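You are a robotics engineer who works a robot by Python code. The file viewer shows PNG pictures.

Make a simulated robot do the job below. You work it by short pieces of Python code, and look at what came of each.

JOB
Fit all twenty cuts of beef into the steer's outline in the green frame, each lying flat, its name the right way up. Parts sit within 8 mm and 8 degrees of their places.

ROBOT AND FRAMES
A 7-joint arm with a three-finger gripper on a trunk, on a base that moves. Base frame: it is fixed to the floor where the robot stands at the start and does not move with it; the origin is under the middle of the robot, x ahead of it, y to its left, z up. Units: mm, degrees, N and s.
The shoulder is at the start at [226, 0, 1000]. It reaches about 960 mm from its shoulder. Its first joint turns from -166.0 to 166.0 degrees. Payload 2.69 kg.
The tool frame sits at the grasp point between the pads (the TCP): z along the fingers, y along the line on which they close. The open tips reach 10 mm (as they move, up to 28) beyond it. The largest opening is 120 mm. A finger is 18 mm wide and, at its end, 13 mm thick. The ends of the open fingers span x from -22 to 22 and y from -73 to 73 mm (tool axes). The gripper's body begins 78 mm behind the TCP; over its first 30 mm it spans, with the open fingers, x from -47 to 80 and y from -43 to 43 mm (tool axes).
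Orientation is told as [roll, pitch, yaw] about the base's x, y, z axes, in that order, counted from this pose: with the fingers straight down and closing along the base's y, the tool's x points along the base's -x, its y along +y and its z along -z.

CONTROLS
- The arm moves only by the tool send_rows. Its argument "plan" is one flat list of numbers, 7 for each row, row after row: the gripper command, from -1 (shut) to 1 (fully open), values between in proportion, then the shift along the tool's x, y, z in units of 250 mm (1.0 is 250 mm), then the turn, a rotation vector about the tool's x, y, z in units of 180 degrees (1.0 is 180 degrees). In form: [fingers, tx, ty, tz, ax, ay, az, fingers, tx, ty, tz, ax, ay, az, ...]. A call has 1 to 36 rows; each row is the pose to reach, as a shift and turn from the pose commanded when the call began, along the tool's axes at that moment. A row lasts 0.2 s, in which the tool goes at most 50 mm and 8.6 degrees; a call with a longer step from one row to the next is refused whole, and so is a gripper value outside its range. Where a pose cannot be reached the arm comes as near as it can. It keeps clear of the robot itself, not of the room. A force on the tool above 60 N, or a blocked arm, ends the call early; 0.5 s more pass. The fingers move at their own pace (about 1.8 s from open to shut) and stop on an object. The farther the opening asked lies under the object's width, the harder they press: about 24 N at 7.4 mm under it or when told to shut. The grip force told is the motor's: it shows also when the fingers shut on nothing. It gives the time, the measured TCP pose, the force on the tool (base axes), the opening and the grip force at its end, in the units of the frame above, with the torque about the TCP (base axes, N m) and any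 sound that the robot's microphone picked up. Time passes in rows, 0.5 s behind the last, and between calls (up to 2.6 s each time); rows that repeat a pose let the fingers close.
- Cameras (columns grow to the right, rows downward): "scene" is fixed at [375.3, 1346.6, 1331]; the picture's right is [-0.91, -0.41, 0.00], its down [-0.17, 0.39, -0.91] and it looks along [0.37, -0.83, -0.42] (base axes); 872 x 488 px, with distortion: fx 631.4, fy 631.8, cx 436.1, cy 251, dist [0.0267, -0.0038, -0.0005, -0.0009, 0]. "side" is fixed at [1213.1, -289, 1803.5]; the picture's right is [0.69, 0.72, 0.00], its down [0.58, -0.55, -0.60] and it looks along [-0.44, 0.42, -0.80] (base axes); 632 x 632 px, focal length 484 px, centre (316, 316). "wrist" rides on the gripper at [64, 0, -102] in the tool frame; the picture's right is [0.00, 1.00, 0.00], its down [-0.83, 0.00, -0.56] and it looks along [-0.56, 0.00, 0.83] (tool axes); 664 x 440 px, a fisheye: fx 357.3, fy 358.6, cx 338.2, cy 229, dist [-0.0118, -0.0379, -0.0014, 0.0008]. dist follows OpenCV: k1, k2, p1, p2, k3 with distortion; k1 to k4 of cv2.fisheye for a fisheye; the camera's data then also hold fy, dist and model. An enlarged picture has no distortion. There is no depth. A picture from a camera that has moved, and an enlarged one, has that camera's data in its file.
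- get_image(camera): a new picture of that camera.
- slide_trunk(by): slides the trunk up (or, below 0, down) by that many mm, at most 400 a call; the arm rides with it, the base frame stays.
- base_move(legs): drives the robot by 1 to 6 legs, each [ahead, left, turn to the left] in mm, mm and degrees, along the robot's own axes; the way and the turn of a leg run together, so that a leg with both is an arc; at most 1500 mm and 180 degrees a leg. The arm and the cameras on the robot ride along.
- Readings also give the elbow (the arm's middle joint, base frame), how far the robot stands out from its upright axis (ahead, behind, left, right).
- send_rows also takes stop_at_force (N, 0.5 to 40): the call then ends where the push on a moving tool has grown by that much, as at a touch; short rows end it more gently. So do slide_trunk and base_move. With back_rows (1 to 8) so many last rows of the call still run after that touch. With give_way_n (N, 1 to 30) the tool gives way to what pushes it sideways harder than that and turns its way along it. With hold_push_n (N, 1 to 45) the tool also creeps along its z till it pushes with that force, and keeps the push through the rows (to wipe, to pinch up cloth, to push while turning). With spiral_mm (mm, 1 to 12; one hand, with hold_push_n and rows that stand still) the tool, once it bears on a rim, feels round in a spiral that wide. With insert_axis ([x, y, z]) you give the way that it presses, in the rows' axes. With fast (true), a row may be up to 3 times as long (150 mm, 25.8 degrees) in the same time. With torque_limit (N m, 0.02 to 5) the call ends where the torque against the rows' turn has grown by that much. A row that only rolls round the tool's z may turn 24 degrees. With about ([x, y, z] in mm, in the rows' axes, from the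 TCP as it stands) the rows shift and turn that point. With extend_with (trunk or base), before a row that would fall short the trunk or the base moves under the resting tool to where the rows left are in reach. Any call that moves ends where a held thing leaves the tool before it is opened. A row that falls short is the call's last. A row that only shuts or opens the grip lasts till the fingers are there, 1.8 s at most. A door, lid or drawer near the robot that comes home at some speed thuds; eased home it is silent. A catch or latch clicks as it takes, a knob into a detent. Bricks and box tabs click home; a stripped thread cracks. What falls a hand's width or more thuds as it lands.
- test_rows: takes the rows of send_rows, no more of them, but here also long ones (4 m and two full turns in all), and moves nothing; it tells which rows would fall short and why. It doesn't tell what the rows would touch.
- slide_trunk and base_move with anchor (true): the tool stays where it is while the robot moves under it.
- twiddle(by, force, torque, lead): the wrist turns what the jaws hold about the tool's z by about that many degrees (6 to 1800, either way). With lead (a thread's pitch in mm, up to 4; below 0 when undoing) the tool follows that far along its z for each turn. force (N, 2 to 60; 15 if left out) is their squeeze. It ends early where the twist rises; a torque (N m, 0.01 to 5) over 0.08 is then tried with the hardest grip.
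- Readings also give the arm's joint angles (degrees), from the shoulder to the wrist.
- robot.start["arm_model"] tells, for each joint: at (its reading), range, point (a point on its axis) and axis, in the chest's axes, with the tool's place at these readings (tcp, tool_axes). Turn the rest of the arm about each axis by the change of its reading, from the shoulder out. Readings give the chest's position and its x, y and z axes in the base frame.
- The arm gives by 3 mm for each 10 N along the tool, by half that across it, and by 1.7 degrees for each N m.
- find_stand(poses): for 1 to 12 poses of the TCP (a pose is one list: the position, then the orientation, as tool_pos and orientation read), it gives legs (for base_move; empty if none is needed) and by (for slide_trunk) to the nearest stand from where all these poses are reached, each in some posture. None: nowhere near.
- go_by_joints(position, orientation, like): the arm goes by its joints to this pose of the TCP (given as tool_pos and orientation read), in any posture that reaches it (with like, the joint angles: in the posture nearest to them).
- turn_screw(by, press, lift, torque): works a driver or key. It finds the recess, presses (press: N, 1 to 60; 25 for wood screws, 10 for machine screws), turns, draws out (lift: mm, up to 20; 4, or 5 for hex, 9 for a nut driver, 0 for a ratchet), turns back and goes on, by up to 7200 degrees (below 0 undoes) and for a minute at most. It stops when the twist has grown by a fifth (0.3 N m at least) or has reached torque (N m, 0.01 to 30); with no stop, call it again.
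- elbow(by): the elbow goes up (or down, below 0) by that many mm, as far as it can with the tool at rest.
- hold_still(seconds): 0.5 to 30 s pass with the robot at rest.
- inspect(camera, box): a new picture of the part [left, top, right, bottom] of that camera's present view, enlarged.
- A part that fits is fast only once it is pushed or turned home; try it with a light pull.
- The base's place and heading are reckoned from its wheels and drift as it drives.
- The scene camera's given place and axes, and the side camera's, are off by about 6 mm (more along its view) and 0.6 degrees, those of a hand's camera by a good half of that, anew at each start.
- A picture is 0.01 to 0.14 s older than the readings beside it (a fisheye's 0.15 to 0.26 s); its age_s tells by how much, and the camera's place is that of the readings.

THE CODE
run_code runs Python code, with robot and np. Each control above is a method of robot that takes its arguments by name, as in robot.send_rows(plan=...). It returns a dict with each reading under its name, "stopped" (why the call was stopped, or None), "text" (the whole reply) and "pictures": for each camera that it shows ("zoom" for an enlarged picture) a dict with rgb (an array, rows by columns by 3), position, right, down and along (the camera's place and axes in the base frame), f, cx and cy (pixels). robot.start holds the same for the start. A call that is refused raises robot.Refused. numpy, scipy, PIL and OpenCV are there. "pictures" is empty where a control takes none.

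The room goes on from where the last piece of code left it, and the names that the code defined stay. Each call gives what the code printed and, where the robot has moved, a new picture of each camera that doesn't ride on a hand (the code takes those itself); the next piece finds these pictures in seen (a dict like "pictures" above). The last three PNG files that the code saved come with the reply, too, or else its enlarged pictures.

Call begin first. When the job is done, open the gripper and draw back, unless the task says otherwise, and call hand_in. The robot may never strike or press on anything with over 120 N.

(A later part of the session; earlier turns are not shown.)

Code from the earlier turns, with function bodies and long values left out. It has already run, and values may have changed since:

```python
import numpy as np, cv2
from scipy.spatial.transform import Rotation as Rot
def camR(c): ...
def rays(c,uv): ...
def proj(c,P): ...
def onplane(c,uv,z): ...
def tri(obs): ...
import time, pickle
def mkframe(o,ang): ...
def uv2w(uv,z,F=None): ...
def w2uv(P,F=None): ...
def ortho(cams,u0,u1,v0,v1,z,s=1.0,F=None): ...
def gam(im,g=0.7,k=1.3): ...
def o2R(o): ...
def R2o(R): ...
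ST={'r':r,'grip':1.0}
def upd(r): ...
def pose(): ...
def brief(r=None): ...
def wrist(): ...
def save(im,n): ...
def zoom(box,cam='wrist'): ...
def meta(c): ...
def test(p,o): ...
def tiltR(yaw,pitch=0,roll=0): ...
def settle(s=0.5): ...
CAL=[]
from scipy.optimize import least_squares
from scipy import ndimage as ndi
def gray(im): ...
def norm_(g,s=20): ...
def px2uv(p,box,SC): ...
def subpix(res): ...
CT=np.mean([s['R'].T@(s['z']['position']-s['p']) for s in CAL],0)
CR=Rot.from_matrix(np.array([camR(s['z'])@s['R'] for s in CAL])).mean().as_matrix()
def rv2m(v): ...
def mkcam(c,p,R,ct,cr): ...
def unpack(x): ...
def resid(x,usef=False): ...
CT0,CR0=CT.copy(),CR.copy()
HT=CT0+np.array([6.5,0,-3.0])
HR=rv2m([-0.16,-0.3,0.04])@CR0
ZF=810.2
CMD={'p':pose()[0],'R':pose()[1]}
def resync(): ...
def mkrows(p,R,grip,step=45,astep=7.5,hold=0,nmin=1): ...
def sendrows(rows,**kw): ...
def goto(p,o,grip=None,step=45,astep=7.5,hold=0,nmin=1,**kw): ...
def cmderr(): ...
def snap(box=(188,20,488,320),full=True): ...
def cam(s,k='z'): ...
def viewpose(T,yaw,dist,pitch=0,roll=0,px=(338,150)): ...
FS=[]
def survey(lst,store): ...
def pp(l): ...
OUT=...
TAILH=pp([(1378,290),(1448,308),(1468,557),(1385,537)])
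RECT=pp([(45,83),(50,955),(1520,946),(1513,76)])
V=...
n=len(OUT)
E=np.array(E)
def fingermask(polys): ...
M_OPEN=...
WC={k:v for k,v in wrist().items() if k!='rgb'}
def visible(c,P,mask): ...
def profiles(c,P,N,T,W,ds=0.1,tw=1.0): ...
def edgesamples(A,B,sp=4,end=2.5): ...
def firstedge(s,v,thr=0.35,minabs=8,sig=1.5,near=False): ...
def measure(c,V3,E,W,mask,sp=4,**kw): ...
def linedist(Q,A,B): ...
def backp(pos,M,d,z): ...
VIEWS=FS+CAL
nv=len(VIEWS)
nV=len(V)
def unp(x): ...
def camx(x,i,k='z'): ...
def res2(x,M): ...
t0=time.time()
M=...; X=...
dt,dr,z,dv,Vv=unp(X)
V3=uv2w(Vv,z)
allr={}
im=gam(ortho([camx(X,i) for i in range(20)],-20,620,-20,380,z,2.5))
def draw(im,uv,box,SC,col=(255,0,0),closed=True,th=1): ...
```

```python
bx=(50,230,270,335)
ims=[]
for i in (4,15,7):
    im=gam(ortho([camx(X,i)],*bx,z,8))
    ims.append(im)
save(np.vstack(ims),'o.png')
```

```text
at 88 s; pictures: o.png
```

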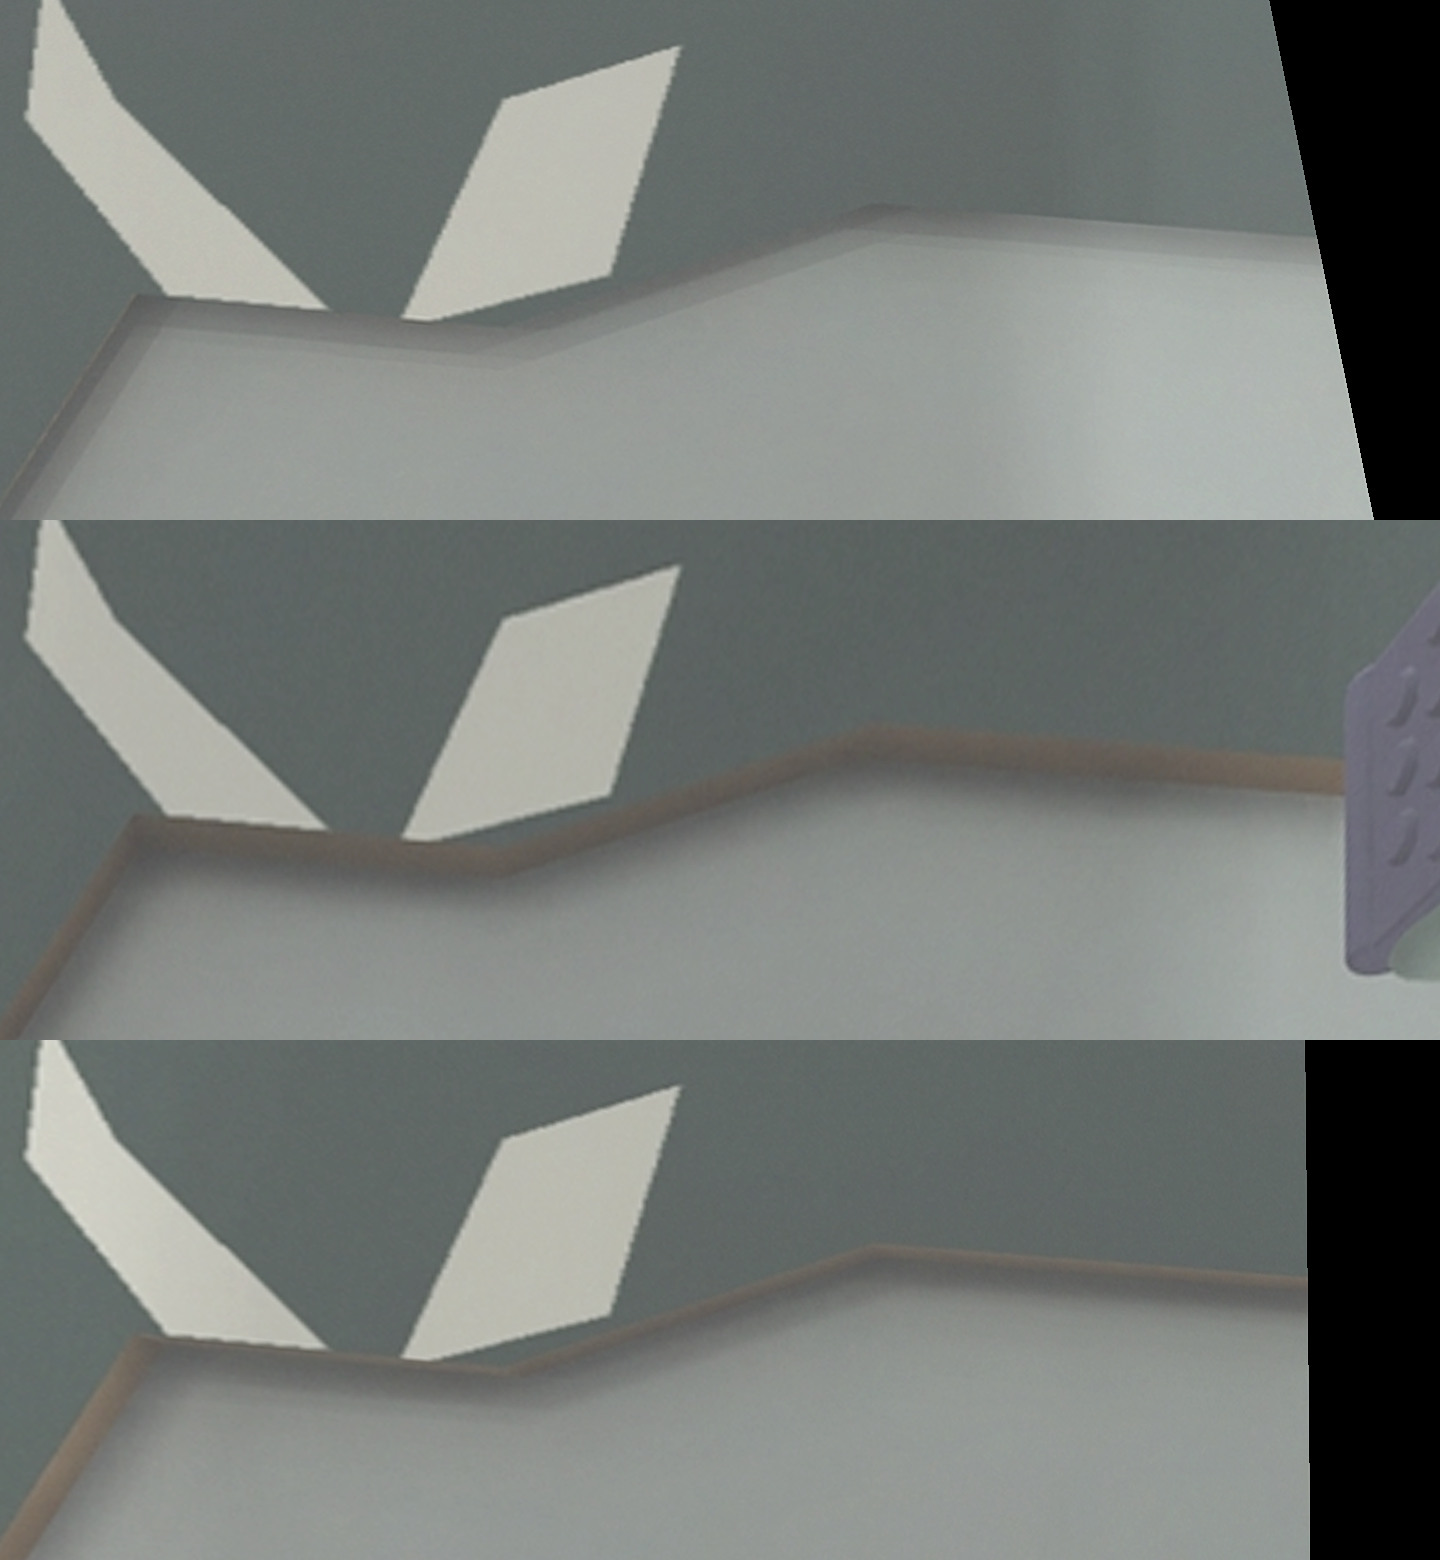

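```python
dt,dr,z,dv,Vv=unp(X); V=Vv.copy(); V[26]=[113.8,294.1]; V[0]=[159.1,309.5]
V=np.vstack([V,V[17]+[1.2,0],V[18]+[-1.2,0],V[9]+[1.2,0],V[10]+[-1.2,0],[511,286],[530,263]]); nV=len(V)
E[35]=[50,35];E[37]=[36,51];E[38]=[52,37];E[40]=[38,53];E[48]=[48,54];E[50]=[54,55]
X=np.r_[X[:7+6*nv],V.ravel()]
for W in (1.5,0.8):
    dt,dr,z,dv,Vv=unp(X); M=[measure(camx(X,i),uv2w(Vv,z),E,W,M_OPEN,minabs=6) for i in range(nv)]
    sol=least_squares(res2,X,args=(M,),loss='cauchy',x_scale='jac',max_nfev=15); X=sol.x
    N_=sum(len(m[0]) for m in M); rr=res2(X,M)[:N_]*0.15
    dt,dr,z,dv,Vv=unp(X); print(W,N_,np.median(abs(rr)),np.mean(abs(rr)>0.3),dt.round(2),dr.round(2),z)
cov=np.linalg.inv(sol.jac.T@sol.jac); print(np.sqrt(np.diag(cov))[:7])
FC=[camx(X,i) for i in range(nv)]
HT1,HR1,ZF1=HT+dt,rv2m(dr)@HR,z
W3=uv2w(Vv,z); ud=(W3[33]-W3[32])+(W3[34]-W3[31]); ud/=np.linalg.norm(ud)
o=W3[32].copy(); o[2]=0
TF1=mkframe(o,np.arctan2(ud[0],-ud[1])); FV=w2uv(W3,TF1); FE=E.copy()
print(np.degrees(np.arctan2(ud[0],-ud[1])),o,HT1); print(FV[:35].round(2).tolist())
# command vs vision
for i in range(20):
    s=VIEWS[i]; p=s['p']+dv[i,:3]; R=rv2m(dv[i,3:])@s['R']; print((p-s['cp']).round(2),Rot.from_matrix(R@s['cR'].T).as_rotvec(degrees=True).round(2))
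```

```text
1.5 6298 0.022389189753069028 0.026198793267704034 [-0.61  0.09 -2.67] [-0.    0.08 -0.14] 814.0599625600152
0.8 6338 0.022180694846241522 0.013884506153360681 [-0.59  0.08 -2.98] [-0.    0.08 -0.14] 814.3640095394886
[0.20195159 0.19511541 2.33094805 0.0239444  0.03904567 0.05393366
 2.35273985]
13.949684773846418 [545.84328111 584.95701049   0.        ] [  69.82525843   -0.25110709 -108.66788807]
[[160.27, 310.18], [302.1, 299.21], [380.56, 301.4], [442.1, 309.07], [488.35, 309.06], [514.74, 283.78], [521.39, 243.79], [516.99, 180.78], [501.54, 112.21], [508.08, 37.41], [463.93, 44.01], [447.29, 108.89], [440.22, 107.16], [409.05, 147.22], [345.16, 123.01], [293.01, 114.27], [220.11, 123.08], [211.3, 37.36], [169.3, 37.36], [160.51, 133.07], [153.97, 133.94], [134.09, 184.76], [101.18, 219.85], [39.59, 202.26], [19.64, 224.35], [68.21, 299.42], [114.4, 294.87], [532.13, 263.96], [560.95, 255.11], [567.45, 156.1], [534.29, 164.83], [0.08, 347.52], [0.0, 0.0], [587.14, 0.14], [587.15, 347.38]]
[ 0.6   0.02 -0.41] [-0.13 -0.08 -0.07]
[-0.8   0.03  1.02] [-0.13 -0.06 -0.09]
[-0.82 -0.09  0.65] [-0.16 -0.1  -0.1 ]
[-0.85  0.32 -0.79] [-0.14 -0.1  -0.07]
[-0.27 -1.14  0.31] [-0.13 -0.05 -0.08]
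[-0.51 -0.29 -1.54] [-0.13 -0.05 -0.07]
[-0.16 -1.3  -0.64] [-0.21 -0.13  0.26]
[-0.62 -1.2  -1.31] [-0.2  -0.14  0.26]
[-0.16 -0.48  0.21] [-0.2  -0.15  0.27]
[ 0.32 -1.99  1.37] [-0.27 -0.13  0.25]
[-0.74 -0.19 -0.62] [-0.21 -0.15  0.28]
[-0.01 -0.86 -0.3 ] [-0.08 -0.11  0.1 ]
[ 0.16  0.16 -0.78] [-0.07 -0.09  0.11]
[-0.55 -0.74  0.59] [-0.06 -0.13  0.13]
[-2.29 -0.58 -0.34] [-0.08 -0.09  0.12]
[-1.73  0.74 -0.62] [-0.1  -0.13  0.1 ]
[-0.36 -0.83 -0.61] [-0.07 -0.09  0.11]
[-0.77 -0.19 -0.94] [-0.23 -0.27  0.12]
[-1.6  -0.02  0.62] [-0.24 -0.26  0.11]
[-1.29  0.21  0.22] [-0.23 -0.27  0.14]
at 88 s; pictures: none, as the robot has not moved
```

```python
HT,HR,ZF=HT1.copy(),HR1.copy(),ZF1
TF=TF1; YAW=13.95
# true up my record of the commanded pose
CMD['p']=CMD['p']+np.array([-0.6,-0.4,-0.2]); CMD['R']=rv2m([-0.23,-0.27,0.12])@CMD['R']
def w2g(w): return w/60-1
goto(uv2w([300,200],880)[0],[0,0,YAW],grip=w2g(15),hold=3)
goto(uv2w([300,200],840)[0],[0,0,YAW],step=15,hold=2); print(brief(),cmderr())
s=snap(); save(gam(s['w']['rgb']),'w.png')
r=goto(uv2w([300,200],805)[0],[0,0,YAW],step=1.5,stop_at_force=3); print(r['text'])
settle(1); print(brief())
```

```text
t=93.2 pos=[813.7, 341.2, 841.6] o=[0.0, 0.0, 13.9] F=[-1.2, -0.6, -0.6] w=14.8 gf=0.0 q=[62.7, 94.5, -78.8, 126.9, 100.4, -96.2, 64.7] elb=[710.5, -3.8, 1031.9] stop=None (array([ 1.4, -0.8,  1.6]), array([ 0.  , -0.  , -0.05]))
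STOPPED stopped in row 7: the force on the tool changed by as much as was asked; the commanded pose now lies on the row's line, as far along as the tool got
t: 95.2
tool_pos: [813.2, 342.3, 836.6]
orientation: [0.0, 0.0, 13.9]
ft_force: [-0.1, 0.1, 0.0]
wrist_torque: [0.01, 0.0, -0.01]
width: 14.8
gripper_force: 0.0
joint angles: [62.8, 94.0, -79.4, 127.3, 99.7, -95.9, 64.8]
elbow: [709.2, -1.6, 1031.1]
joints allow a turn about the tool's z of: [110.0, -230.0]
trunk travel left (down, up): [-573.0, 40.0]
robot x, y, heading: [229.1, 194.8, 13.3]
stands out: [650.0, 306.0, 306.0, 367.0]
chest position: [352.1, 225.8, 995.9]
chest axes: [[0.973, 0.2309, 0.0], [-0.2309, 0.973, 0.0], [0.0, 0.0, 1.0]]
stopped in row 7: the force on the tool changed by as much as was asked; the commanded pose now lies on the row's line, as far along as the tool got
t=96.2 pos=[812.5, 342.3, 834.9] o=[0.0, 0.0, 13.9] F=[-0.6, -0.4, -0.3] w=14.8 gf=0.1 q=[62.9, 94.0, -79.4, 127.4, 99.7, -96.0, 64.9] elb=[708.9, 0.4, 1028.0] stop=None
at 96 s; pictures: scene, side, w.png
```

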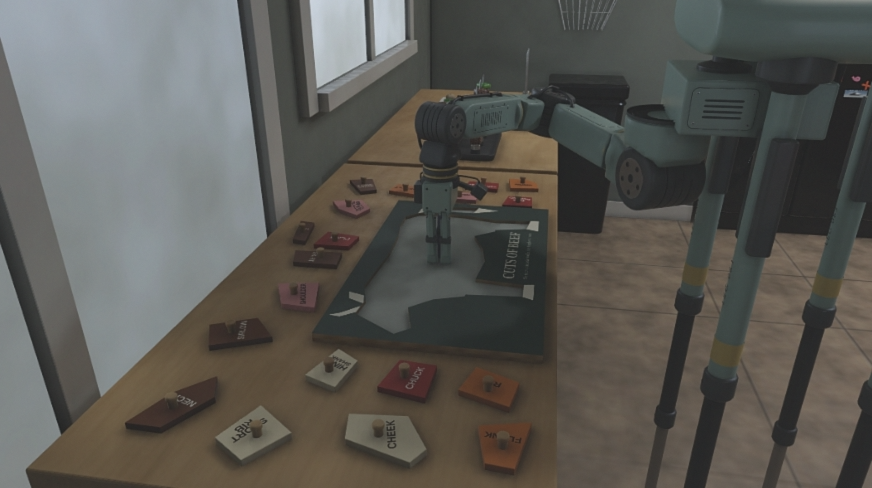

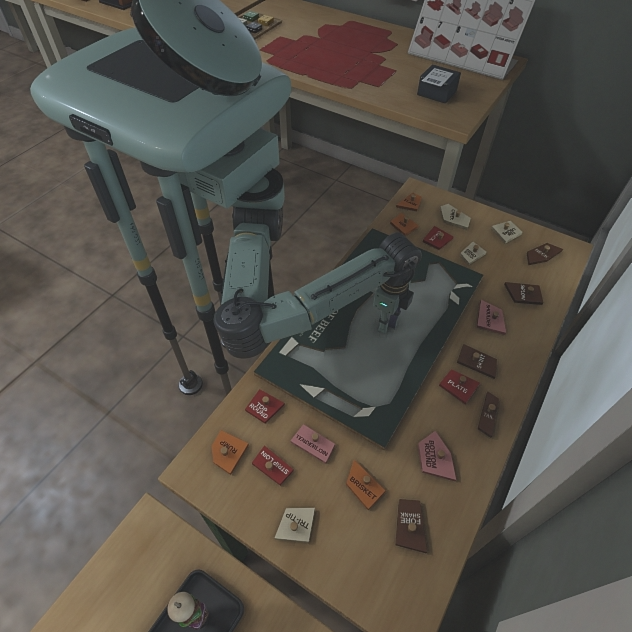

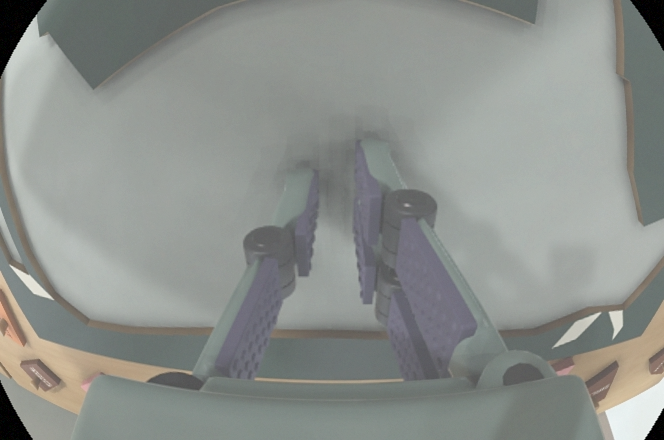

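```python
M15=fingermask([[(280,195),(285,165),(324,163),(324,282),(300,284),(299,297),(287,302),(257,382),(186,382),(242,265),(238,233),(272,221)],[(350,135),(394,135),(408,185),(440,192),(443,225),(502,347),(553,352),(553,382),(398,382),(382,327),(370,308),(356,308),(349,230)],[(0,370),(664,370),(664,440),(0,440)]])
def TFR(F=None):
    F=F or TF; return np.array([F['u'],F['v'],[0,0,1.]])
def b2g(p,R): 
    A=TFR(); return A@(np.array(p)-TF['o']-[0,0,ZF]),A@R
def g2b(p,R):
    A=TFR(); return A.T@np.array(p,float)+TF['o']+[0,0,ZF],A.T@R
def gR(yaw,pitch=0,roll=0): return o2R([roll,pitch,90+yaw])   # yaw 0: camera on the robot's side
def gyaw(R): return (R2o(R)[2]-90+180)%360-180
FV3=np.c_[FV,np.zeros(len(FV))]
FE_LOC=np.array([e for i,e in enumerate(FE) if i not in (11,19)])
def camsof(s,p,R): return [mkcam(s[k],p,R,HT,HR) for k in s if k[0] in 'zw' and isinstance(s[k],dict)]
def localize(s,mask,Ws=(3,1.2,0.7),init=None,edges=None,verbose=False,occl=None):
    p0,R0_=init if init is not None else b2g(s['p'],s['R']); Rr=b2g(s['p'],s['R'])[1]
    Ee=FE_LOC if edges is None else edges
    x=np.zeros(6)
    for W in Ws:
        cs=camsof(s,p0+x[:3],rv2m(x[3:])@R0_); Ms=[]
        for c in cs:
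            es,d,o=measure(c,FV3,Ee,W,mask,sp=3,minabs=8)
            Q=backp(c['position'],camR(c),d,0); dist=np.linalg.norm(Q-c['position'],axis=1)
            k=np.ones(len(es),bool) if occl is None else ~occl(c,Q)
            sig=0.03+0.2*dist/c['f']*(dist/c['position'][2])**0.7
            Ms.append((es[k],d[k],sig[k]))
        es=np.concatenate([m[0] for m in Ms]);d=np.vstack([m[1] for m in Ms]);sig=np.concatenate([m[2] for m in Ms])
        A,B=FV3[Ee[es,0]],FV3[Ee[es,1]]
        def f(x):
            R=rv2m(x[3:])@R0_; Q=backp(p0+x[:3]+R@HT,HR@R.T,d,0)
            e=Rot.from_matrix(R@Rr.T).as_rotvec(degrees=True)
            return np.r_[linedist(Q,A,B)/(sig*max(1,W/1.5)),e[:2]/0.12,x[:3]/5,x[5]/1]
        sol=least_squares(f,x,loss='cauchy'); x=sol.x
    rr=f(x)[:len(es)]; sd=np.sqrt(np.diag(np.linalg.inv(sol.jac.T@sol.jac)))
    info=dict(n=len(es),inl=round(float(np.mean(abs(rr)<2)),2),med=round(float(np.median(abs(rr*sig))),3),sd=sd.round(3),x=x.round(2))
    if verbose: print(info)
    s['gp'],s['gR']=p0+x[:3],rv2m(x[3:])@R0_; s['info']=info
    return s['gp'],s['gR']
def gstr(p,R): o=R2o(R); return f"[{p[0]:.2f} {p[1]:.2f} {p[2]:.2f}] r{o[0]:.2f} p{o[1]:.2f} y{gyaw(R):.2f}"
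def snap(boxes=((188,20,488,320),),full=True):
    out={}
    for i,b in enumerate(boxes): out['z'+(str(i) if i else '')]=zoom(b)
    if full: out['w']=wrist()
    p,R=pose(); c=out['z'] if boxes else out['w']
    R2=camR(c).T@CR0; R2=Rot.from_matrix(R2).as_matrix(); p2=c['position']-R2@CT0
    out['p']=(p+p2)/2; out['R']=Rot.from_matrix(np.array([R,R2])).mean().as_matrix()
    out['q']=ST['r']['joint angles']; out['cp'],out['cR']=CMD['p'].copy(),CMD['R'].copy(); out['width']=ST['r']['width']
    return out
def relmove(d,dyaw=0,**kw):
    return goto(CMD['p']+TFR().T@np.array(d,float),rv2m([0,0,dyaw])@CMD['R'],**kw)
s=snap(()); print('touch',gstr(*localize(s,M15,verbose=True)), gstr(*b2g(s['p'],s['R'])))
relmove([0,0,15],hold=2); settle()
prev=None
for d in [(0,0,0),(0.3,0,0),(0.3,0,0),(0.3,0,0),(-0.3,0,0),(-0.3,0,0),(0,0.3,0),(0,0.3,0),(0,-0.3,0),(0,-0.3,0),(0,0,-4),(0,0,-4),(0,0,8),(0,0,0)]:
    relmove(d,hold=2); s=snap(()); p,R=localize(s,M15)
    print(d,gstr(p,R),None if prev is None else (p-prev).round(2),'cmd',(p-b2g(CMD['p'],CMD['R'])[0]).round(2),s['info']['sd'][:3],ST['r']['trunk travel left (down, up)']); prev=p
```

```text
{'n': 331, 'inl': 1.0, 'med': 0.122, 'sd': array([0.039, 0.023, 0.023, 0.013, 0.006, 0.009]), 'x': array([-0.28,  0.54,  0.49,  0.07, -0.02, -0.02])}
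touch [300.07 200.00 21.40] r-0.01 p-0.04 y-0.10 [300.35 199.46 20.91] r0.00 p0.03 y-0.08
(0, 0, 0) [299.98 199.91 36.10] r-0.02 p-0.03 y-0.10 None cmd [ 0.02 -1.06 -1.14] [0.038 0.025 0.022] [-573.0, 40.0]
(0.3, 0, 0) [299.98 199.92 36.11] r-0.02 p-0.03 y-0.10 [0.   0.01 0.02] cmd [-0.27 -1.05 -1.12] [0.038 0.025 0.022] [-573.0, 40.0]
(0.3, 0, 0) [301.12 200.05 36.10] r-0.02 p-0.04 y-0.09 [ 1.14  0.13 -0.02] cmd [ 0.57 -0.93 -1.14] [0.038 0.025 0.023] [-573.0, 40.0]
(0.3, 0, 0) [302.13 200.25 36.10] r-0.01 p-0.02 y-0.10 [ 1.01  0.2  -0.  ] cmd [ 1.28 -0.72 -1.14] [0.037 0.024 0.022] [-573.0, 40.0]
(-0.3, 0, 0) [300.99 200.12 36.06] r-0.02 p-0.04 y-0.11 [-1.14 -0.13 -0.03] cmd [ 0.43 -0.86 -1.17] [0.039 0.026 0.023] [-573.0, 40.0]
(-0.3, 0, 0) [301.09 200.09 36.09] r-0.02 p-0.04 y-0.10 [ 0.11 -0.03  0.02] cmd [ 0.84 -0.89 -1.15] [0.038 0.025 0.022] [-573.0, 40.0]
(0, 0.3, 0) [301.07 200.08 36.08] r-0.02 p-0.04 y-0.10 [-0.03 -0.   -0.01] cmd [ 0.81 -1.19 -1.16] [0.038 0.025 0.023] [-573.0, 40.0]
(0, 0.3, 0) [299.77 200.99 36.08] r-0.02 p-0.00 y-0.10 [-1.29  0.9  -0.  ] cmd [-0.48 -0.59 -1.16] [0.037 0.025 0.022] [-573.0, 40.0]
(0, -0.3, 0) [299.91 200.89 36.10] r-0.02 p-0.00 y-0.10 [ 0.14 -0.1   0.02] cmd [-0.34 -0.38 -1.14] [0.036 0.024 0.021] [-573.0, 40.0]
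(0, -0.3, 0) [299.92 200.91 36.09] r-0.01 p-0.01 y-0.10 [ 0.01  0.02 -0.01] cmd [-0.33 -0.07 -1.15] [0.037 0.024 0.022] [-573.0, 40.0]
(0, 0, -4) [301.17 200.52 32.34] r-0.01 p-0.05 y-0.12 [ 1.25 -0.39 -3.75] cmd [ 0.92 -0.45 -0.89] [0.037 0.025 0.022] [-573.0, 40.0]
(0, 0, -4) [299.84 199.47 28.33] r-0.03 p-0.03 y-0.12 [-1.33 -1.05 -4.01] cmd [-0.41 -1.51 -0.9 ] [0.038 0.024 0.024] [-573.0, 40.0]
(0, 0, 8) [299.80 199.71 36.34] r-0.02 p-0.03 y-0.10 [-0.04  0.24  8.  ] cmd [-0.45 -1.27 -0.9 ] [0.037 0.024 0.022] [-573.0, 40.0]
(0, 0, 0) [299.76 199.96 36.25] r-0.02 p-0.02 y-0.10 [-0.04  0.26 -0.09] cmd [-0.49 -1.01 -0.99] [0.038 0.025 0.022] [-573.0, 40.0]
at 107 s; pictures: scene, side
```

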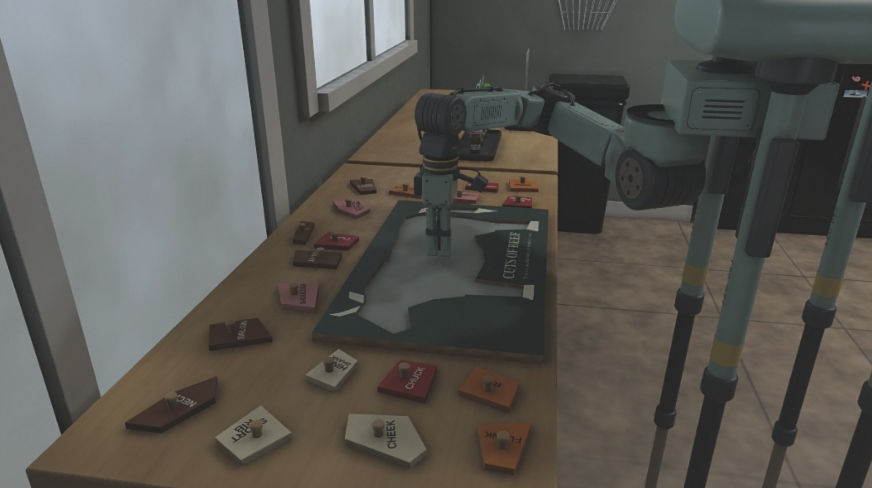

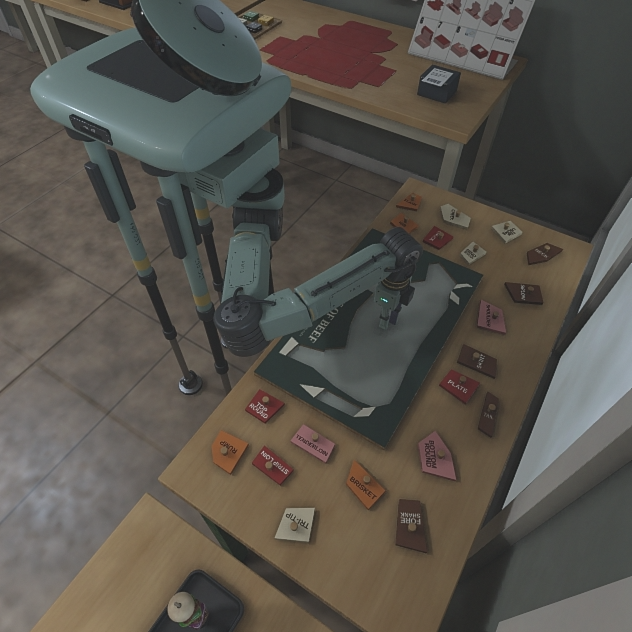

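```python
CMD['p']=CMD['p']+TFR().T@np.array([0,-0.8,-1.1])
Hm=cv2.getPerspectiveTransform(np.float32([(417,329),(1187,338),(1181,795),(412,785)]),np.float32([(0,347.4),(587.1,347.4),(587.1,0),(0,0)]))
def m2g(l): return cv2.perspectiveTransform(np.float32(l).reshape(-1,1,2),Hm).reshape(-1,2).astype(float)
CEN=dict(NECK=(195,172),SIRLOIN=(418,178),SHOULDER=(587,240),SKIRT=(773,215),PLATE=(888,235),TAIL=(930,125),BOTTOM=(1130,205),FORE=(1332,187),BRISKET=(1305,338),TRITIP=(1484,438),TENDER=(1278,515),STRIP=(1390,575),TOP=(1258,700),RUMP=(1420,705),SHORTRIB=(148,333),HIND=(330,400),CHEEK=(172,535),CHUCK=(323,543),FLANK=(182,722),RIB=(322,688))
CEN={k:m2g([v])[0] for k,v in CEN.items()}; print({k:v.round().tolist() for k,v in CEN.items()})
def ggoto(p,yaw,pitch=0,roll=0,**kw):
    P,R=g2b(p,gR(yaw,pitch,roll)); return goto(P,R,**kw)
def test(p,o):
    R=o2R(o) if np.ndim(o)==1 else o
    p0,Rc=CMD['p'],CMD['R']; d=Rc.T@(np.array(p,float)-p0); rv=Rot.from_matrix(Rc.T@R).as_rotvec(degrees=True)
    n=12
    return robot.test_rows(plan=[float(x) for i in range(n) for x in [1.0,*(d*(i+1)/n/250),*(rv*(i+1)/n/180)]])['text']
PS=[]
def psurvey(names,yaws,dist=215,stand=0):
    for nm in names:
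        p,R=viewpose(uv2w(CEN[nm],ZF-3)[0],YAW+yaws,dist,0,px=(338,140))
        t=test(p,R)
        if 'every row' not in t: print('skip',nm,yaws,t[:130]); continue
        goto(p,R,hold=3)
        s=snap(); s['name']=nm; s['stand']=stand; s['yaw']=yaws; s['TF']=dict(TF); PS.append(s)
        print(nm,yaws,ST['r']['joint angles'],ST['r']['elbow'][2],p[2].round())
relmove([0,0,70],grip=1.0)
psurvey(['SHOULDER','SKIRT','PLATE','TAIL','BOTTOM','TENDER','TOP'],0)
psurvey(['TOP','TENDER','BOTTOM','TAIL','PLATE','SKIRT','SHOULDER','CHUCK','RIB'],90)
save(np.vstack([np.hstack([cv2.resize(gam(s['z']['rgb']),(332,332)) for s in (PS+PS)[i:i+4]]) for i in (0,4,8,12)]),'cal.png')
```

```text
{'NECK': [-171.0, 465.0], 'SIRLOIN': [-1.0, 462.0], 'SHOULDER': [129.0, 417.0], 'SKIRT': [271.0, 437.0], 'PLATE': [359.0, 423.0], 'TAIL': [389.0, 507.0], 'BOTTOM': [542.0, 448.0], 'FORE': [696.0, 463.0], 'BRISKET': [677.0, 348.0], 'TRITIP': [814.0, 274.0], 'TENDER': [658.0, 214.0], 'STRIP': [744.0, 169.0], 'TOP': [645.0, 73.0], 'RUMP': [768.0, 71.0], 'SHORTRIB': [-206.0, 342.0], 'HIND': [-66.0, 293.0], 'CHEEK': [-186.0, 188.0], 'CHUCK': [-70.0, 184.0], 'FLANK': [-177.0, 46.0], 'RIB': [-70.0, 73.0]}
SHOULDER 0 [19.3, 103.2, -85.8, 70.4, 101.2, -98.4, 51.9] 1083.1 905.0
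SKIRT 0 [33.1, 102.7, -85.0, 71.3, 100.6, -98.6, 39.0] 1082.9 905.0
PLATE 0 [43.5, 102.5, -83.8, 74.9, 100.6, -99.1, 32.3] 1077.5 905.0
TAIL 0 [27.9, 101.4, -87.1, 41.5, 95.6, -100.5, 13.8] 1072.5 905.0
BOTTOM 0 [47.0, 101.5, -85.9, 51.7, 96.7, -100.3, 5.1] 1072.7 905.0
TENDER 0 [90.1, 100.9, -78.9, 93.5, 101.8, -100.2, 5.0] 1070.4 905.0
TOP 0 [113.3, 101.5, -75.1, 115.2, 106.9, -98.2, 4.1] 1077.9 905.0
TOP 90 [112.6, 101.3, -74.8, 114.5, 106.8, -98.9, -85.8] 1078.1 905.0
TENDER 90 [89.4, 102.2, -80.9, 92.5, 102.8, -98.5, -85.5] 1078.6 905.0
BOTTOM 90 [45.6, 102.9, -89.3, 48.7, 99.3, -99.1, -86.6] 1079.6 905.0
TAIL 90 [26.4, 102.2, -89.1, 38.4, 97.0, -100.2, -77.8] 1070.5 905.0
PLATE 90 [43.0, 103.8, -86.4, 73.8, 102.4, -97.2, -58.4] 1081.2 905.0
SKIRT 90 [32.6, 103.8, -86.9, 69.7, 102.0, -97.7, -52.2] 1086.6 905.0
SHOULDER 90 [19.1, 104.4, -87.9, 69.4, 102.9, -97.0, -39.1] 1088.7 905.0
CHUCK 90 [3.8, 109.2, -86.1, 95.6, 109.6, -91.8, 2.4] 1117.0 905.0
RIB 90 [1.7, 109.1, -80.7, 110.3, 111.2, -91.6, 20.0] 1114.5 905.0
at 142 s; pictures: scene, side, cal.png
```

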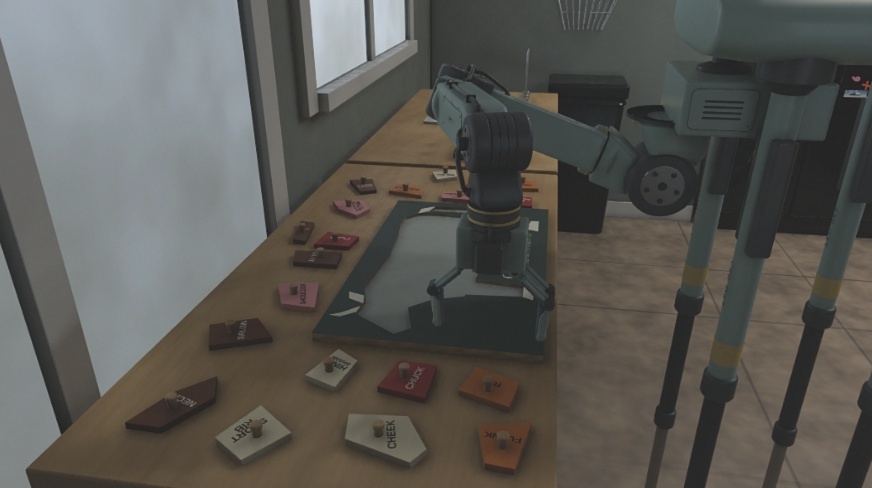

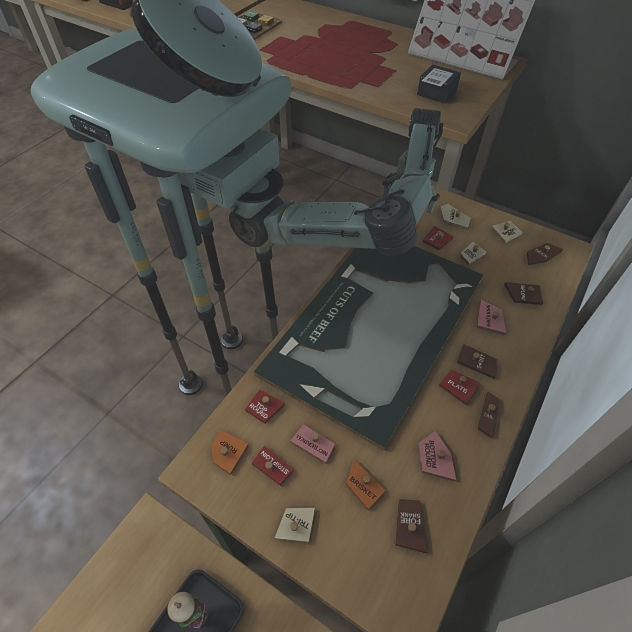

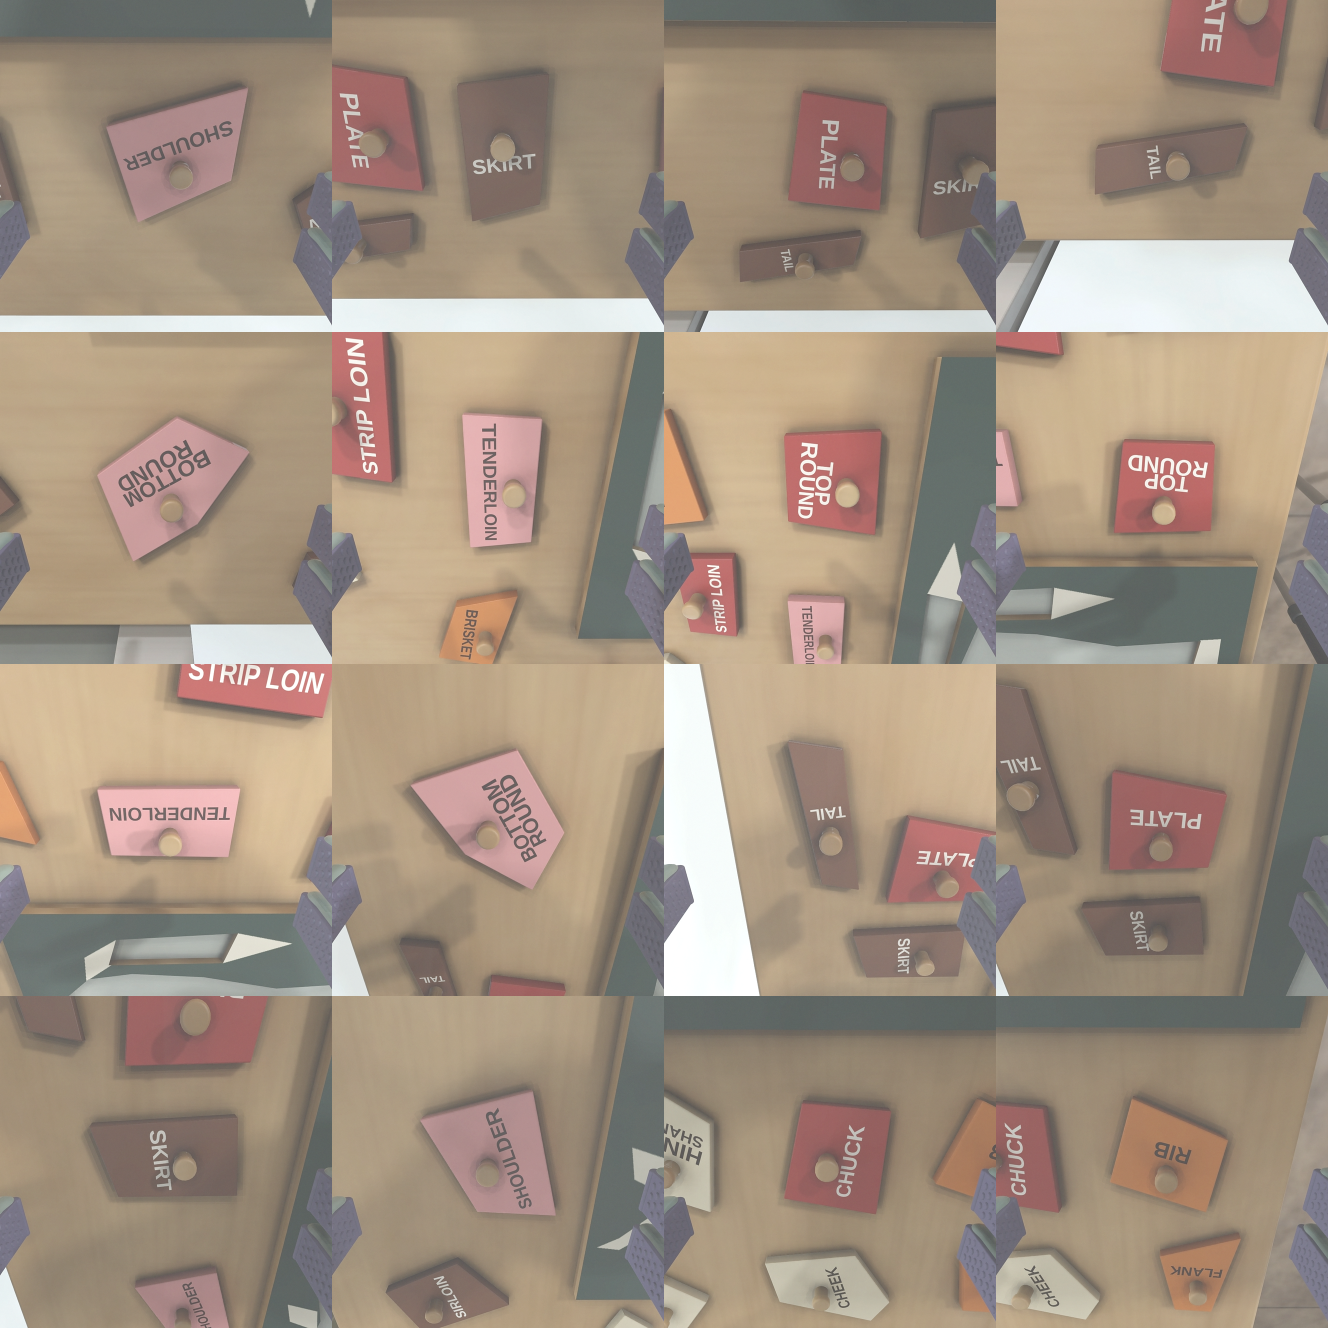

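```python
def psurvey(names,yaws,pitch=0,dist=215,stand=0):
    for nm in names:
        p,R=viewpose(uv2w(CEN[nm],ZF-3)[0],np.degrees(np.arctan2(TF['v'][1],TF['v'][0]))+yaws,dist,pitch,px=(338,140))
        t=test(p,R)
        if 'every row' not in t: print('skip',nm,yaws,t[:130]); continue
        goto(p,R,hold=3)
        s=snap(); s['name']=nm; s['stand']=stand; s['yaw']=yaws; s['pitch']=pitch; s['TF']=dict(TF); PS.append(s)
        print(nm,yaws,ST['r']['joint angles'],ST['r']['elbow'][2],p[2].round())
n0=len(PS)
psurvey(['SHOULDER','SKIRT','PLATE','TAIL','BOTTOM','FORE','BRISKET','TRITIP','STRIP','TENDER','TOP','RUMP'],90,20)
def sheet(L,n='cal.png',k='z'):
    ims=[cv2.resize(gam(s[k]['rgb']),(332,332)) for s in L]; ims+=[np.zeros((332,332,3),np.uint8)]*(-len(ims)%4)
    save(np.vstack([np.hstack(ims[i:i+4]) for i in range(0,len(ims),4)]),n)
sheet(PS[n0:])
```

```text
SHOULDER 90 [2.0, 105.9, -96.9, 55.8, 94.5, -109.0, -39.8] 1093.7 900.0
SKIRT 90 [20.2, 107.4, -95.9, 66.5, 93.8, -105.6, -47.4] 1100.6 900.0
PLATE 90 [32.4, 108.7, -95.0, 74.9, 94.1, -103.1, -50.8] 1111.8 900.0
TAIL 90 [19.5, 104.4, -98.1, 44.3, 87.2, -102.5, -69.2] 1082.5 900.0
BOTTOM 90 [43.5, 107.5, -97.0, 63.8, 89.8, -97.9, -72.9] 1099.4 900.0
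FORE 90 [40.1, 103.0, -98.2, 33.3, 84.2, -93.5, -99.5] 1069.6 900.0
BRISKET 90 [66.7, 109.3, -94.4, 79.2, 90.2, -93.2, -79.6] 1112.9 900.0
TRITIP 90 [79.0, 108.1, -94.7, 74.5, 88.9, -88.5, -95.8] 1106.2 900.0
STRIP 90 [98.1, 108.9, -85.6, 105.0, 89.6, -91.6, -83.4] 1114.2 900.0
TENDER 90 [88.6, 110.4, -85.8, 108.8, 91.9, -94.1, -70.5] 1122.6 900.0
TOP 90 [112.6, 109.8, -76.2, 131.1, 95.1, -93.7, -70.7] 1123.9 900.0
RUMP 90 [114.4, 106.3, -81.3, 114.2, 88.5, -91.2, -90.0] 1102.0 900.0
at 165 s; pictures: scene, side, cal.png
```

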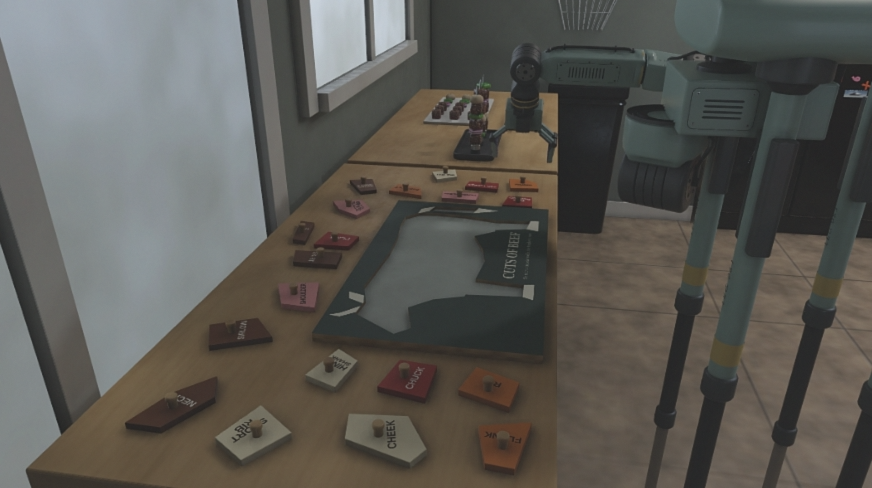

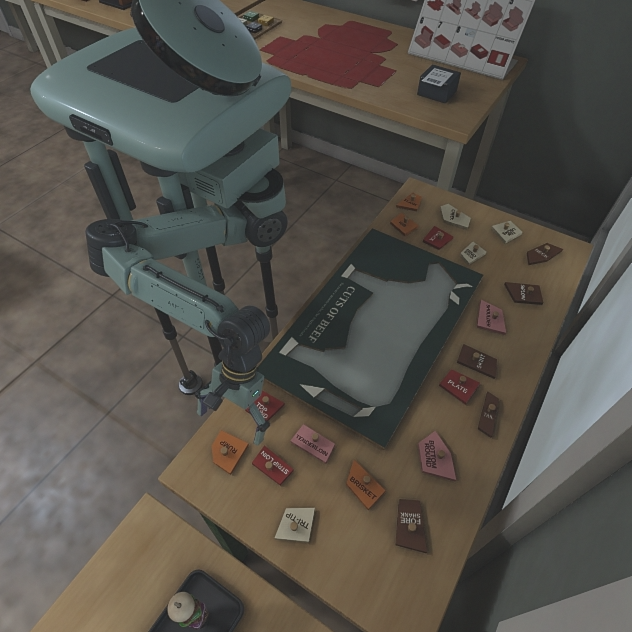

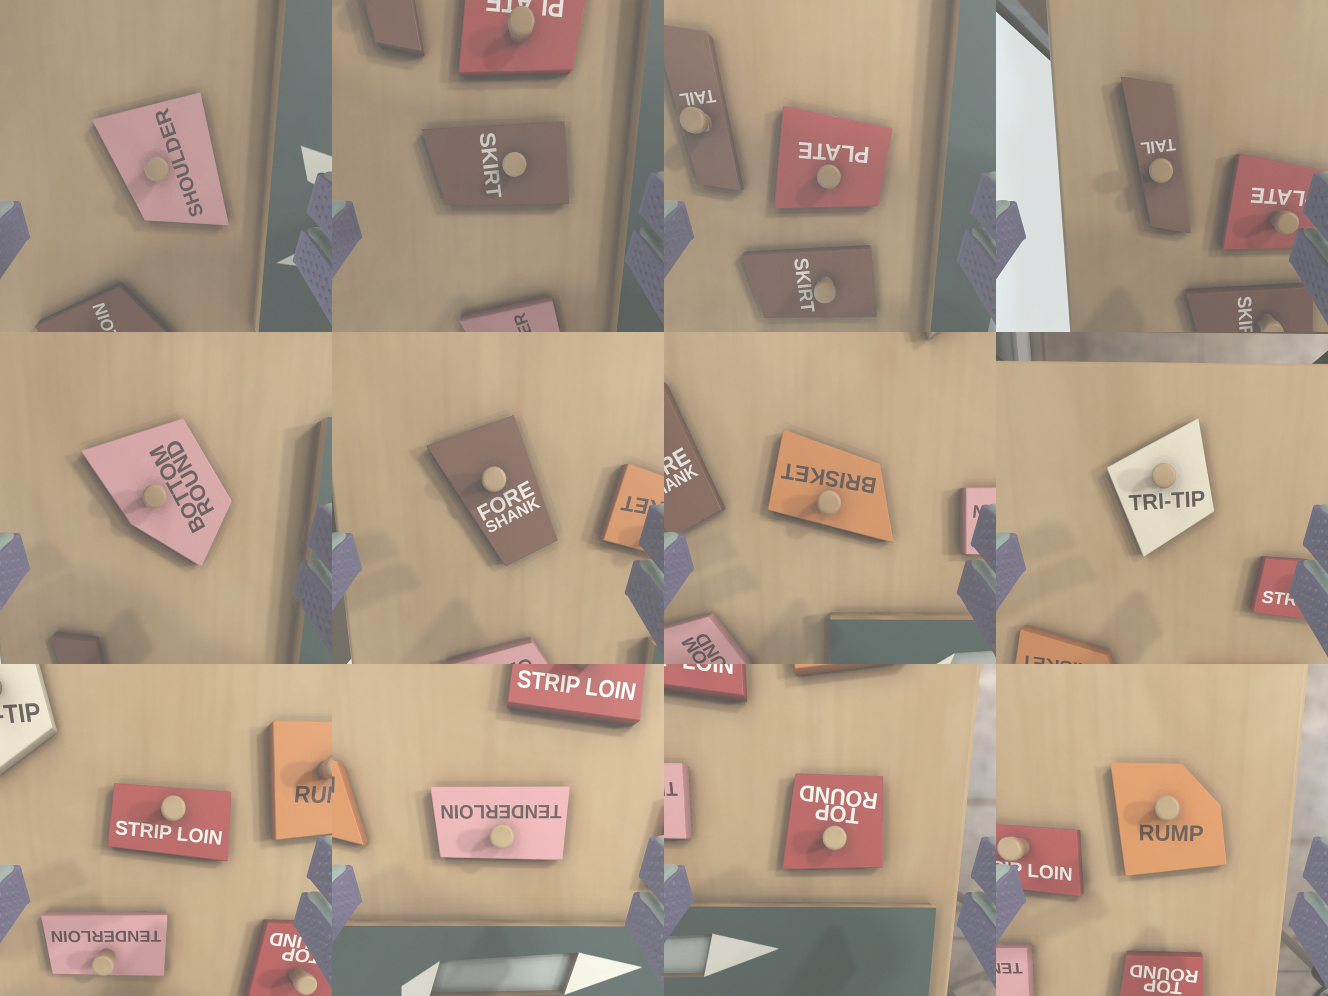

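```python
ggoto([560,200,130],45); ggoto([330,180,130],0,hold=2)
def basemove(legs):
    r0=ST['r']['robot x, y, heading']; p0,Rp=pose()
    r=upd(robot.base_move(legs=legs)); r1=r['robot x, y, heading']
    Rz=rv2m([0,0,r1[2]-r0[2]])
    CMD['p']=Rz@(CMD['p']-[r0[0],r0[1],0])+[r1[0],r1[1],0]; CMD['R']=Rz@CMD['R']
    print('base',r0,'->',r1,r['stopped'],cmderr()); return r
def updateTF(s,gain=1.0):
    # make the base->frame transform agree with the visual fix of snap s
    global TF
    Rd=s['R']@s['gR'].T; a=np.arctan2(Rd[1,1],Rd[0,1]); a0=np.arctan2(TF['v'][1],TF['v'][0])
    a=a0+gain*(a-a0); F=mkframe([0,0,0],a)
    pg=b2g(s['p'],s['R'])[0]; g=pg+gain*(s['gp']-pg)
    o=s['p']-g[0]*F['u']-g[1]*F['v']; o[2]=0; TF=mkframe(o,a)
def reloc(mask=None):
    s=snap(); localize(s,M_OPEN if mask is None else mask,Ws=(12,6,3,1.2,0.7),verbose=True); updateTF(s); print('TF',TF['o'].round(1),np.degrees(np.arctan2(TF['v'][1],TF['v'][0])).round(2)); return s
s=reloc()
basemove([[10,240,0]]); settle()
s=reloc(); print(gstr(s['gp'],s['gR']))
n0=len(PS)
psurvey(['SIRLOIN','NECK','SHORTRIB','HIND','CHUCK','CHEEK','FLANK','RIB'],-50,20,stand=1)
sheet(PS[n0:])
```

```text
{'n': 754, 'inl': 0.98, 'med': 0.124, 'sd': array([0.049, 0.044, 0.028, 0.014, 0.008, 0.008]), 'x': array([ 0.27, -0.43,  0.4 , -0.05, -0.01, -0.02])}
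TF [546.1 585.2   0. ] 13.97
base [229.1, 194.8, 13.3] -> [183.9, 429.9, 13.4] None (array([-1. ,  1.8, -1.6]), array([0.19, 0.05, 0.05]))
{'n': 799, 'inl': 0.94, 'med': 0.152, 'sd': array([0.047, 0.048, 0.048, 0.014, 0.017, 0.009]), 'x': array([-0.96,  0.14,  0.55,  0.03, -0.04,  0.  ])}
TF [546.2 584.3   0. ] 13.97
[87.15 192.40 129.97] r0.15 p-0.01 y0.11
SIRLOIN -50 [19.5, 101.2, -92.4, 35.9, 117.7, -105.2, 70.0] 1070.5 900.0
NECK -50 [-5.5, 100.2, -93.7, 13.7, 115.6, -105.6, 73.0] 1062.3 900.0
SHORTRIB -50 [20.2, 104.8, -90.2, 74.9, 123.9, -88.3, 104.8] 1087.6 900.0
HIND -50 [43.5, 105.7, -86.6, 94.4, 125.7, -88.0, 101.1] 1098.2 900.0
CHUCK -50 [54.5, 107.1, -80.9, 116.9, 127.9, -82.1, 112.0] 1112.7 900.0
CHEEK -50 [36.3, 107.1, -82.7, 111.0, 125.2, -78.8, 123.7] 1110.3 900.0
FLANK -50 [42.5, 107.3, -73.9, 134.9, 125.6, -72.4, 142.0] 1114.6 900.0
RIB -50 [61.2, 99.6, -70.6, 136.4, 126.7, -83.5, 127.4] 1073.8 900.0
at 190 s; pictures: scene, side, cal.png
```

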